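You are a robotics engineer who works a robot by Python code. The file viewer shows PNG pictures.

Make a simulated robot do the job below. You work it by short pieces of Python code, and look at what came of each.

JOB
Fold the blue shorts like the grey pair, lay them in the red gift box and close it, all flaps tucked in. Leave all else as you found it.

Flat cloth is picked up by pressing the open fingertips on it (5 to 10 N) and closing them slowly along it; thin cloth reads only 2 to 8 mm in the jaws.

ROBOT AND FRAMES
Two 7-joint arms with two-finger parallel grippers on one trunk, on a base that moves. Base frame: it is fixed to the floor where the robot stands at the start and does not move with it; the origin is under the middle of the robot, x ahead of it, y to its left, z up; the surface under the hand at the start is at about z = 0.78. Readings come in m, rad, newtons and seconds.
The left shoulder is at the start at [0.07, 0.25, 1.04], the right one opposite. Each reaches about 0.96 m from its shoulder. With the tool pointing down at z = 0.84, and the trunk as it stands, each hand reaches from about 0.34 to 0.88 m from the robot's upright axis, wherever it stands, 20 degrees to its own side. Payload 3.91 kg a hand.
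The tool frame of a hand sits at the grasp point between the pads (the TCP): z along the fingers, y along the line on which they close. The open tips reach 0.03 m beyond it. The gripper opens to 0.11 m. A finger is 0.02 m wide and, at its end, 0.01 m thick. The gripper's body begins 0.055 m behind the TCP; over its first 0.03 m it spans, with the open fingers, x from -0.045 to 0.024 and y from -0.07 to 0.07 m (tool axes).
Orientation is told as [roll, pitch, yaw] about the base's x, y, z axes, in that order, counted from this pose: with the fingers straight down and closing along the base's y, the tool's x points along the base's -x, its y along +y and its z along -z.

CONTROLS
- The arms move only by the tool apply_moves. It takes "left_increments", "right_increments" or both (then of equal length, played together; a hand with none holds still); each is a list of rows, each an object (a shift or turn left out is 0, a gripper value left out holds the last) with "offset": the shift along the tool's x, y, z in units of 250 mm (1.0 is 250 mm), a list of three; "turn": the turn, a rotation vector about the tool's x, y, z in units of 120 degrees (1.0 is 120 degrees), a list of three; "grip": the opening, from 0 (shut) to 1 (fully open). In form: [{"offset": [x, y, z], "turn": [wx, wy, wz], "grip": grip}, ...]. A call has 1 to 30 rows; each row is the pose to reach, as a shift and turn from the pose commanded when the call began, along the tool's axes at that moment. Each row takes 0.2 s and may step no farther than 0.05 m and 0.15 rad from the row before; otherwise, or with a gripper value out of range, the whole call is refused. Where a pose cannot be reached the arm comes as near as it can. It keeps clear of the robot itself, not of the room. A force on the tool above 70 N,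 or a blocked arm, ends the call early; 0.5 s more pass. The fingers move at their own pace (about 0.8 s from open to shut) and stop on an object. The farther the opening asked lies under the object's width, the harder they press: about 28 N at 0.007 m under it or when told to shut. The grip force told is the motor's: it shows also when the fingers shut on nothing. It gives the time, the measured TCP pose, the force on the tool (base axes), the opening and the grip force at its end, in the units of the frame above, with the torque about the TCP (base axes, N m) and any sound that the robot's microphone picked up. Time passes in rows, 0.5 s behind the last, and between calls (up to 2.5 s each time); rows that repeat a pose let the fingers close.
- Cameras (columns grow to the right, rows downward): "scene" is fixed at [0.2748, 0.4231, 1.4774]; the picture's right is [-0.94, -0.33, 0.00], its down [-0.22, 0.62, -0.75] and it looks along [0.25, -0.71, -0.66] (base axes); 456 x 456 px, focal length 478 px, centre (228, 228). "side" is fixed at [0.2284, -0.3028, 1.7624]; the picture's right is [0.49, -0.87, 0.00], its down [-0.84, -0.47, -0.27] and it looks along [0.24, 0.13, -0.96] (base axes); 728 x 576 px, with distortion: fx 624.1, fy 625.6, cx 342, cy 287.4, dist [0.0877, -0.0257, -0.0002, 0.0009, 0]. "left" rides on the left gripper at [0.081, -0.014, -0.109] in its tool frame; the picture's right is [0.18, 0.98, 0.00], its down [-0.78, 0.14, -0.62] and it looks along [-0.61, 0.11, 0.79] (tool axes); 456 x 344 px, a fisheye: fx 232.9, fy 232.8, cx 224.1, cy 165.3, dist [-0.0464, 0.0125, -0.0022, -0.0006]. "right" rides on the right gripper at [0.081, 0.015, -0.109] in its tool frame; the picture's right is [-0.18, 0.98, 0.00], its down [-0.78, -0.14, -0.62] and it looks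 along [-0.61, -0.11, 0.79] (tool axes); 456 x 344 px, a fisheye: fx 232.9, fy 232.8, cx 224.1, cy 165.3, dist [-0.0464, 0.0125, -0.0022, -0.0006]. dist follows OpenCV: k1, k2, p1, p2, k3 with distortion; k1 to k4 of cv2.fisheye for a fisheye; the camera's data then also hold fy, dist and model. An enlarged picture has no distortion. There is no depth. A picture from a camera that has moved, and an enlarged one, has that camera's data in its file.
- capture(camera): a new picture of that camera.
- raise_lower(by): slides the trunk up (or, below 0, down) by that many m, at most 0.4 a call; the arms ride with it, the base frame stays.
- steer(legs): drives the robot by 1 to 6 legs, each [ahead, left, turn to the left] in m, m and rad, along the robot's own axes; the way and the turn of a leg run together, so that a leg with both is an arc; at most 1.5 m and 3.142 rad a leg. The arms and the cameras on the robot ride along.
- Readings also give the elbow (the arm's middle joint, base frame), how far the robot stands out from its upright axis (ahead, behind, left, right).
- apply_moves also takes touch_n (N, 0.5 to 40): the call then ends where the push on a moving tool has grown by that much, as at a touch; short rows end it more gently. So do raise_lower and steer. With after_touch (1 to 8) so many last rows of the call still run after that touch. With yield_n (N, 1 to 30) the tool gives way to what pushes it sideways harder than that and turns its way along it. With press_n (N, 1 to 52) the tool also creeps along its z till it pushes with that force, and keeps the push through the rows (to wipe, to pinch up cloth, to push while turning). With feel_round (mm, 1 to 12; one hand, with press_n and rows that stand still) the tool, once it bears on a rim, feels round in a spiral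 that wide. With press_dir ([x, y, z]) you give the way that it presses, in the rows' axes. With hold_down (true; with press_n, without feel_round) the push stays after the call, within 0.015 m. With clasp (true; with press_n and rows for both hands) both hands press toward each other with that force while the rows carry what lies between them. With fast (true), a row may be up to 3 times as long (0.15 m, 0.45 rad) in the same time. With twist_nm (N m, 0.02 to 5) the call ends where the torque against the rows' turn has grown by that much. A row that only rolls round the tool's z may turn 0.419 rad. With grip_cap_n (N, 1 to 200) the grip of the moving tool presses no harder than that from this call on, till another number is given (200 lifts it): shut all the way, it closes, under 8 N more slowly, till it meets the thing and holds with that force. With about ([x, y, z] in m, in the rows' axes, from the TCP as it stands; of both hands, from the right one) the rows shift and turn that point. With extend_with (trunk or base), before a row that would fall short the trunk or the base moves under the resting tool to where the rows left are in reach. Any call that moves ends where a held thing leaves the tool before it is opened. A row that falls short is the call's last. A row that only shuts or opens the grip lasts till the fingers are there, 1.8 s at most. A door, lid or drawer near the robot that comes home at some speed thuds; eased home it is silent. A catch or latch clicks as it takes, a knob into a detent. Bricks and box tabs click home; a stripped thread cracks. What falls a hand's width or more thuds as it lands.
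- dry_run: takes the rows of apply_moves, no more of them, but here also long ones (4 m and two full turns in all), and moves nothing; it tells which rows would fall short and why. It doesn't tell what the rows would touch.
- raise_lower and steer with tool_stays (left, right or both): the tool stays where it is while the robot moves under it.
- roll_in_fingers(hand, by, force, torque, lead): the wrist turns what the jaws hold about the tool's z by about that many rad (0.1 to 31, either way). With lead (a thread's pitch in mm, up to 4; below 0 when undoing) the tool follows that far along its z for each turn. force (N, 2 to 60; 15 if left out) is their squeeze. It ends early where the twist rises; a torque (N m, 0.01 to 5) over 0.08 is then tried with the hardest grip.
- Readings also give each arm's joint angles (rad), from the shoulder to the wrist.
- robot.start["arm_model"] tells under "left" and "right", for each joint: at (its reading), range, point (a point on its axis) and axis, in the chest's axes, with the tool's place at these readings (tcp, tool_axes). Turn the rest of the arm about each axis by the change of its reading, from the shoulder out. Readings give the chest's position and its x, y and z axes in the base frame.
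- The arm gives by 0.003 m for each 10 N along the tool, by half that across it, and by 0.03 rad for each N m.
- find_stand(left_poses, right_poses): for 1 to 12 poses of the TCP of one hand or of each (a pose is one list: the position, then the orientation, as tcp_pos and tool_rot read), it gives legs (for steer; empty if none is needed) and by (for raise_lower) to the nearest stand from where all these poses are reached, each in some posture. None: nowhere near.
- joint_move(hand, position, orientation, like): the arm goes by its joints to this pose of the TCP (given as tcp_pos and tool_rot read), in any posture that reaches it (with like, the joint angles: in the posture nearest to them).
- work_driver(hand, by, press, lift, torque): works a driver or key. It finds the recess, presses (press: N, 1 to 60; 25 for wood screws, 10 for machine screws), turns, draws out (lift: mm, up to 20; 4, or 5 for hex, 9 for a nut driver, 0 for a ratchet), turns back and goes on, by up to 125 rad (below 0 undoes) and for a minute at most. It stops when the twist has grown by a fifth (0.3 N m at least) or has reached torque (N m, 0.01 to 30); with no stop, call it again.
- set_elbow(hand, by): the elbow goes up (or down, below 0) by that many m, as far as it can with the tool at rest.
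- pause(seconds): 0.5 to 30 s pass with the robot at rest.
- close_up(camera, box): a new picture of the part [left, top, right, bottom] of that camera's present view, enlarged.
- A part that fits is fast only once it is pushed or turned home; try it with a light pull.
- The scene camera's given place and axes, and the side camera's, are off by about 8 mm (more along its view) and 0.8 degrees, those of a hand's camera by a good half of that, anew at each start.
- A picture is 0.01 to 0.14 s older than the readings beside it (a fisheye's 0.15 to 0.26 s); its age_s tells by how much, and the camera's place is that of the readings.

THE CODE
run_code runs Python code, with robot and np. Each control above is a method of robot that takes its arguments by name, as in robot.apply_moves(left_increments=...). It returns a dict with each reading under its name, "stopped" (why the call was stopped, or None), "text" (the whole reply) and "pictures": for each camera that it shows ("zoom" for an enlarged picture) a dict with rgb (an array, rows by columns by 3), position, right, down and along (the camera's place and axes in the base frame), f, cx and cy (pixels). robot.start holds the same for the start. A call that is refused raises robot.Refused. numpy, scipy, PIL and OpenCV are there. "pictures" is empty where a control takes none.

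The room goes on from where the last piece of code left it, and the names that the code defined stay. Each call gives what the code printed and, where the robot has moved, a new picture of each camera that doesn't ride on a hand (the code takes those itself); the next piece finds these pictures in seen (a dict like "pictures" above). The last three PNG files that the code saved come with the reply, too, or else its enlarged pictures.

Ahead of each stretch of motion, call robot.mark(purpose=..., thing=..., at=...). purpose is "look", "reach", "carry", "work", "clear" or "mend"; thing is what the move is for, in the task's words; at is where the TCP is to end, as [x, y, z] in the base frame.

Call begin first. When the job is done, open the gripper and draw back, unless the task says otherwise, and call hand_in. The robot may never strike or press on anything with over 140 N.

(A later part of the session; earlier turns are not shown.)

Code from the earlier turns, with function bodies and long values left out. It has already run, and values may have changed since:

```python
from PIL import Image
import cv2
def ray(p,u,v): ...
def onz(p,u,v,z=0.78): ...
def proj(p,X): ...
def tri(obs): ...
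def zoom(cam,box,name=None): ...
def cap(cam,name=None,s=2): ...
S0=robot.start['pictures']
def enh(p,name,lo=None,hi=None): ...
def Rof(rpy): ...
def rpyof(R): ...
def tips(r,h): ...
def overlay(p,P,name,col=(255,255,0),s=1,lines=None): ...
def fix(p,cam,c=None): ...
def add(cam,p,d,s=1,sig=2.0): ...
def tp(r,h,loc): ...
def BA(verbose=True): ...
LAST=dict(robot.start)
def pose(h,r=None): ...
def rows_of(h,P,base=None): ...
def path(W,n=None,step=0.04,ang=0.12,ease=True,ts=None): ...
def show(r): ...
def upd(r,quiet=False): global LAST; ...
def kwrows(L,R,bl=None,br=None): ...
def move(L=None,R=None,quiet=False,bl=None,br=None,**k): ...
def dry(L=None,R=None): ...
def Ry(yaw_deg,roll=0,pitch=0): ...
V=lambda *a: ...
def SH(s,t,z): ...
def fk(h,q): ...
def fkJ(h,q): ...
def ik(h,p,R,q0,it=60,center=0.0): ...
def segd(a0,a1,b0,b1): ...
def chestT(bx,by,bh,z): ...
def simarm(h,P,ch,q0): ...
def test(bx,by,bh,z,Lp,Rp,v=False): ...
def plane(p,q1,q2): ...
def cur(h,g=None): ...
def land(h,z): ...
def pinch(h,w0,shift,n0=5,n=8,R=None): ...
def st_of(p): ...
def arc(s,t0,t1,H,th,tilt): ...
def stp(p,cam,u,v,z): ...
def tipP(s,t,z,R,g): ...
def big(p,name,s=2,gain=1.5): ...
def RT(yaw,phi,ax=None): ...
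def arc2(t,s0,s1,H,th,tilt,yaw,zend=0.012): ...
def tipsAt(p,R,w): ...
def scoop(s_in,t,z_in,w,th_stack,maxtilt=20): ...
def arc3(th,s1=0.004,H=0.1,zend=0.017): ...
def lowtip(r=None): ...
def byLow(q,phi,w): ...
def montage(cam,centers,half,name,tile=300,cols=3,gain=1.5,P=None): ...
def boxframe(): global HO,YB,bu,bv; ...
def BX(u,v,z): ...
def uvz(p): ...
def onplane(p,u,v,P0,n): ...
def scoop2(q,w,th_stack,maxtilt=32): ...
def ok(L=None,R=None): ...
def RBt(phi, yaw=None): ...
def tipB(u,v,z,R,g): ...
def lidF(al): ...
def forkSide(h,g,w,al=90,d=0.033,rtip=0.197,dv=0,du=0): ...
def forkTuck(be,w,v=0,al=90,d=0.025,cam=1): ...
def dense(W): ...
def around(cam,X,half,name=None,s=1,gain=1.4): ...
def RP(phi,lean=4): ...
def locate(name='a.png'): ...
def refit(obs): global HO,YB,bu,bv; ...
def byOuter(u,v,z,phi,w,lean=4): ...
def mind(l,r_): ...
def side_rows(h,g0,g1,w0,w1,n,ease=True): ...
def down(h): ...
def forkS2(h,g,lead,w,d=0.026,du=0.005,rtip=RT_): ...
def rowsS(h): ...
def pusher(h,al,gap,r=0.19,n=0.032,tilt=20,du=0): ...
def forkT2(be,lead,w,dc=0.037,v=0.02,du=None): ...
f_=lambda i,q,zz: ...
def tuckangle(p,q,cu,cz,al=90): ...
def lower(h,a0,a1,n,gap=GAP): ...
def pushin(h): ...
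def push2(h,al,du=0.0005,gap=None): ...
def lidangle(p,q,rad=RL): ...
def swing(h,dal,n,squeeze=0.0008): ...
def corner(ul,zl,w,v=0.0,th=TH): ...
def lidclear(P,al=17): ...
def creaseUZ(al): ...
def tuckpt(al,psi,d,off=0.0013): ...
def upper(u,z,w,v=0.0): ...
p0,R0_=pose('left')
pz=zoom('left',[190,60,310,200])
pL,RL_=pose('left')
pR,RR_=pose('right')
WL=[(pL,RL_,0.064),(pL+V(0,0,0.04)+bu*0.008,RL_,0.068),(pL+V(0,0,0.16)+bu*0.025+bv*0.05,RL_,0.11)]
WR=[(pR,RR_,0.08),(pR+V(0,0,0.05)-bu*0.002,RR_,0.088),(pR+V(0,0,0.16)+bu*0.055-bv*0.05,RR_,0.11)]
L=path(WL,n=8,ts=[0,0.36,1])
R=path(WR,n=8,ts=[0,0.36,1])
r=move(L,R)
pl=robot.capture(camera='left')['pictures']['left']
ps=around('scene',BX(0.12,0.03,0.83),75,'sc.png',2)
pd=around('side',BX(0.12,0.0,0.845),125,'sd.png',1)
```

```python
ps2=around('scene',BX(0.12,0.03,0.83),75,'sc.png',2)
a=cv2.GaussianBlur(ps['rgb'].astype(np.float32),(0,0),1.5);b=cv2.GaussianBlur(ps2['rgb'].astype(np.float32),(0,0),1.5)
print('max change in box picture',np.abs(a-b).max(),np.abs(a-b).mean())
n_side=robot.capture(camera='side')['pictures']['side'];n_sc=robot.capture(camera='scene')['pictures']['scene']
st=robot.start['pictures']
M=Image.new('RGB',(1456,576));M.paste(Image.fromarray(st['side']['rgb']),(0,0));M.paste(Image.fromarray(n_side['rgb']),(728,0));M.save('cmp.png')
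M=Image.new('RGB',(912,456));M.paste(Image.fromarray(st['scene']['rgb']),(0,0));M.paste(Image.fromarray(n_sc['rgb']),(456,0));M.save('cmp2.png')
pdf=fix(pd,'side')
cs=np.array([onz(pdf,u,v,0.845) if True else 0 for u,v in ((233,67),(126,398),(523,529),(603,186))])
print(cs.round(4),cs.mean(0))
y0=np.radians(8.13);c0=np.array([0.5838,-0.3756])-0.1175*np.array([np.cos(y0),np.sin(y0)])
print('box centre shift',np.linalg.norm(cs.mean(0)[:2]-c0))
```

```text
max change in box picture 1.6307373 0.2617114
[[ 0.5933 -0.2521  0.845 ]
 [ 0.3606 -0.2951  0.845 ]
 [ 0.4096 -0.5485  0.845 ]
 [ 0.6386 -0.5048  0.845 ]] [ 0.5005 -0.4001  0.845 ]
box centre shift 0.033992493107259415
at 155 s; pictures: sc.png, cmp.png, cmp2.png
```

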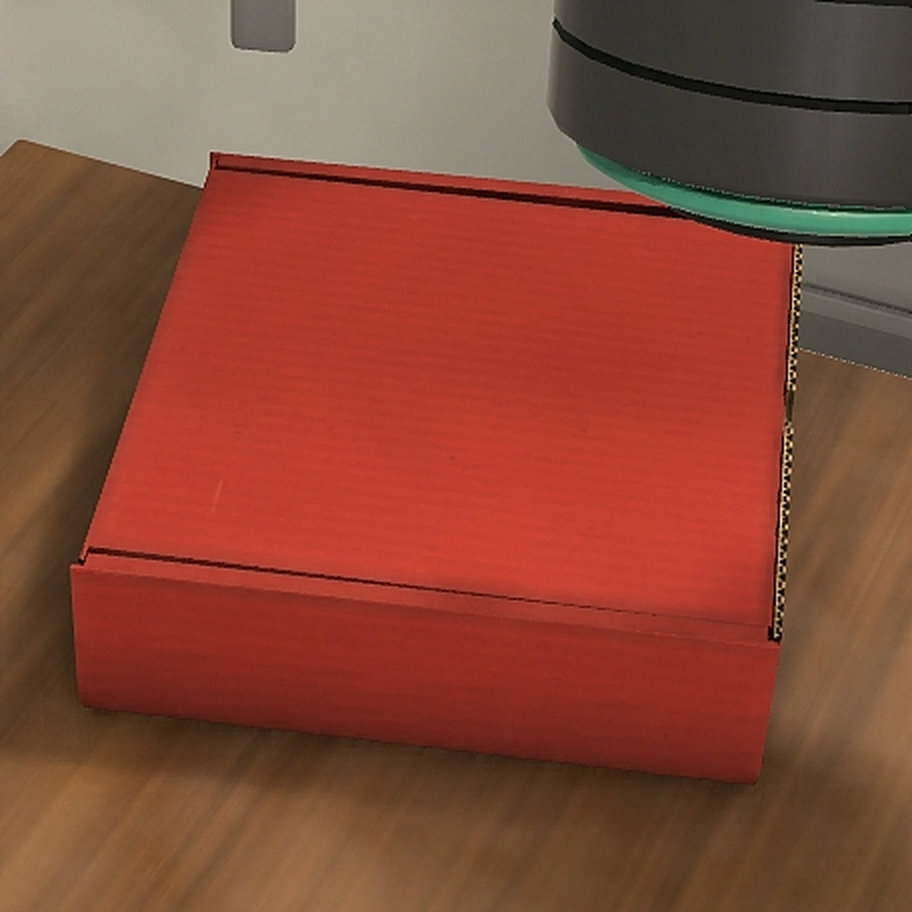

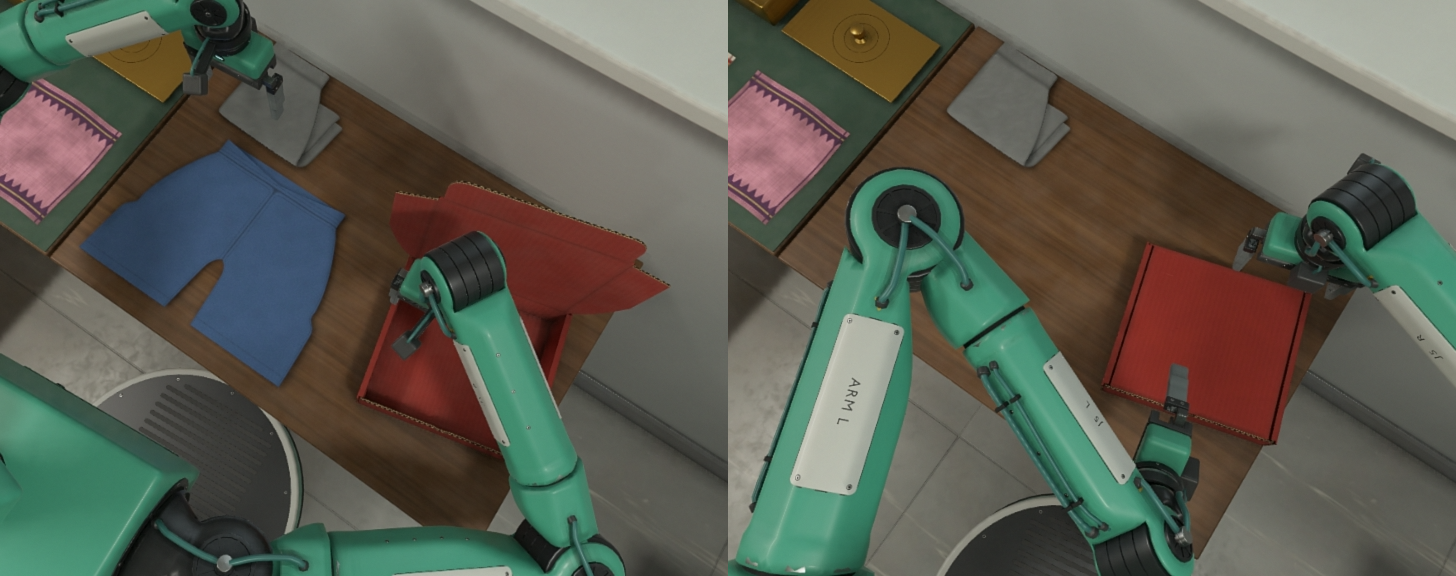

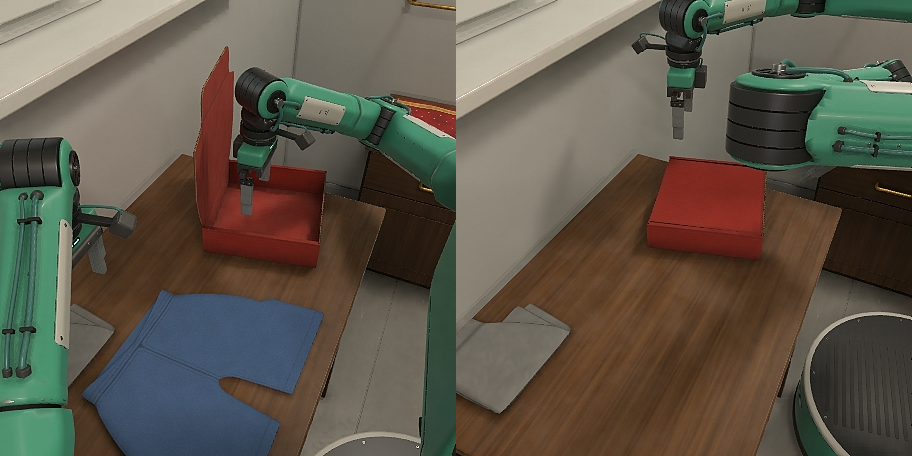

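Request:
hand_in()

```text
Handed in.
```

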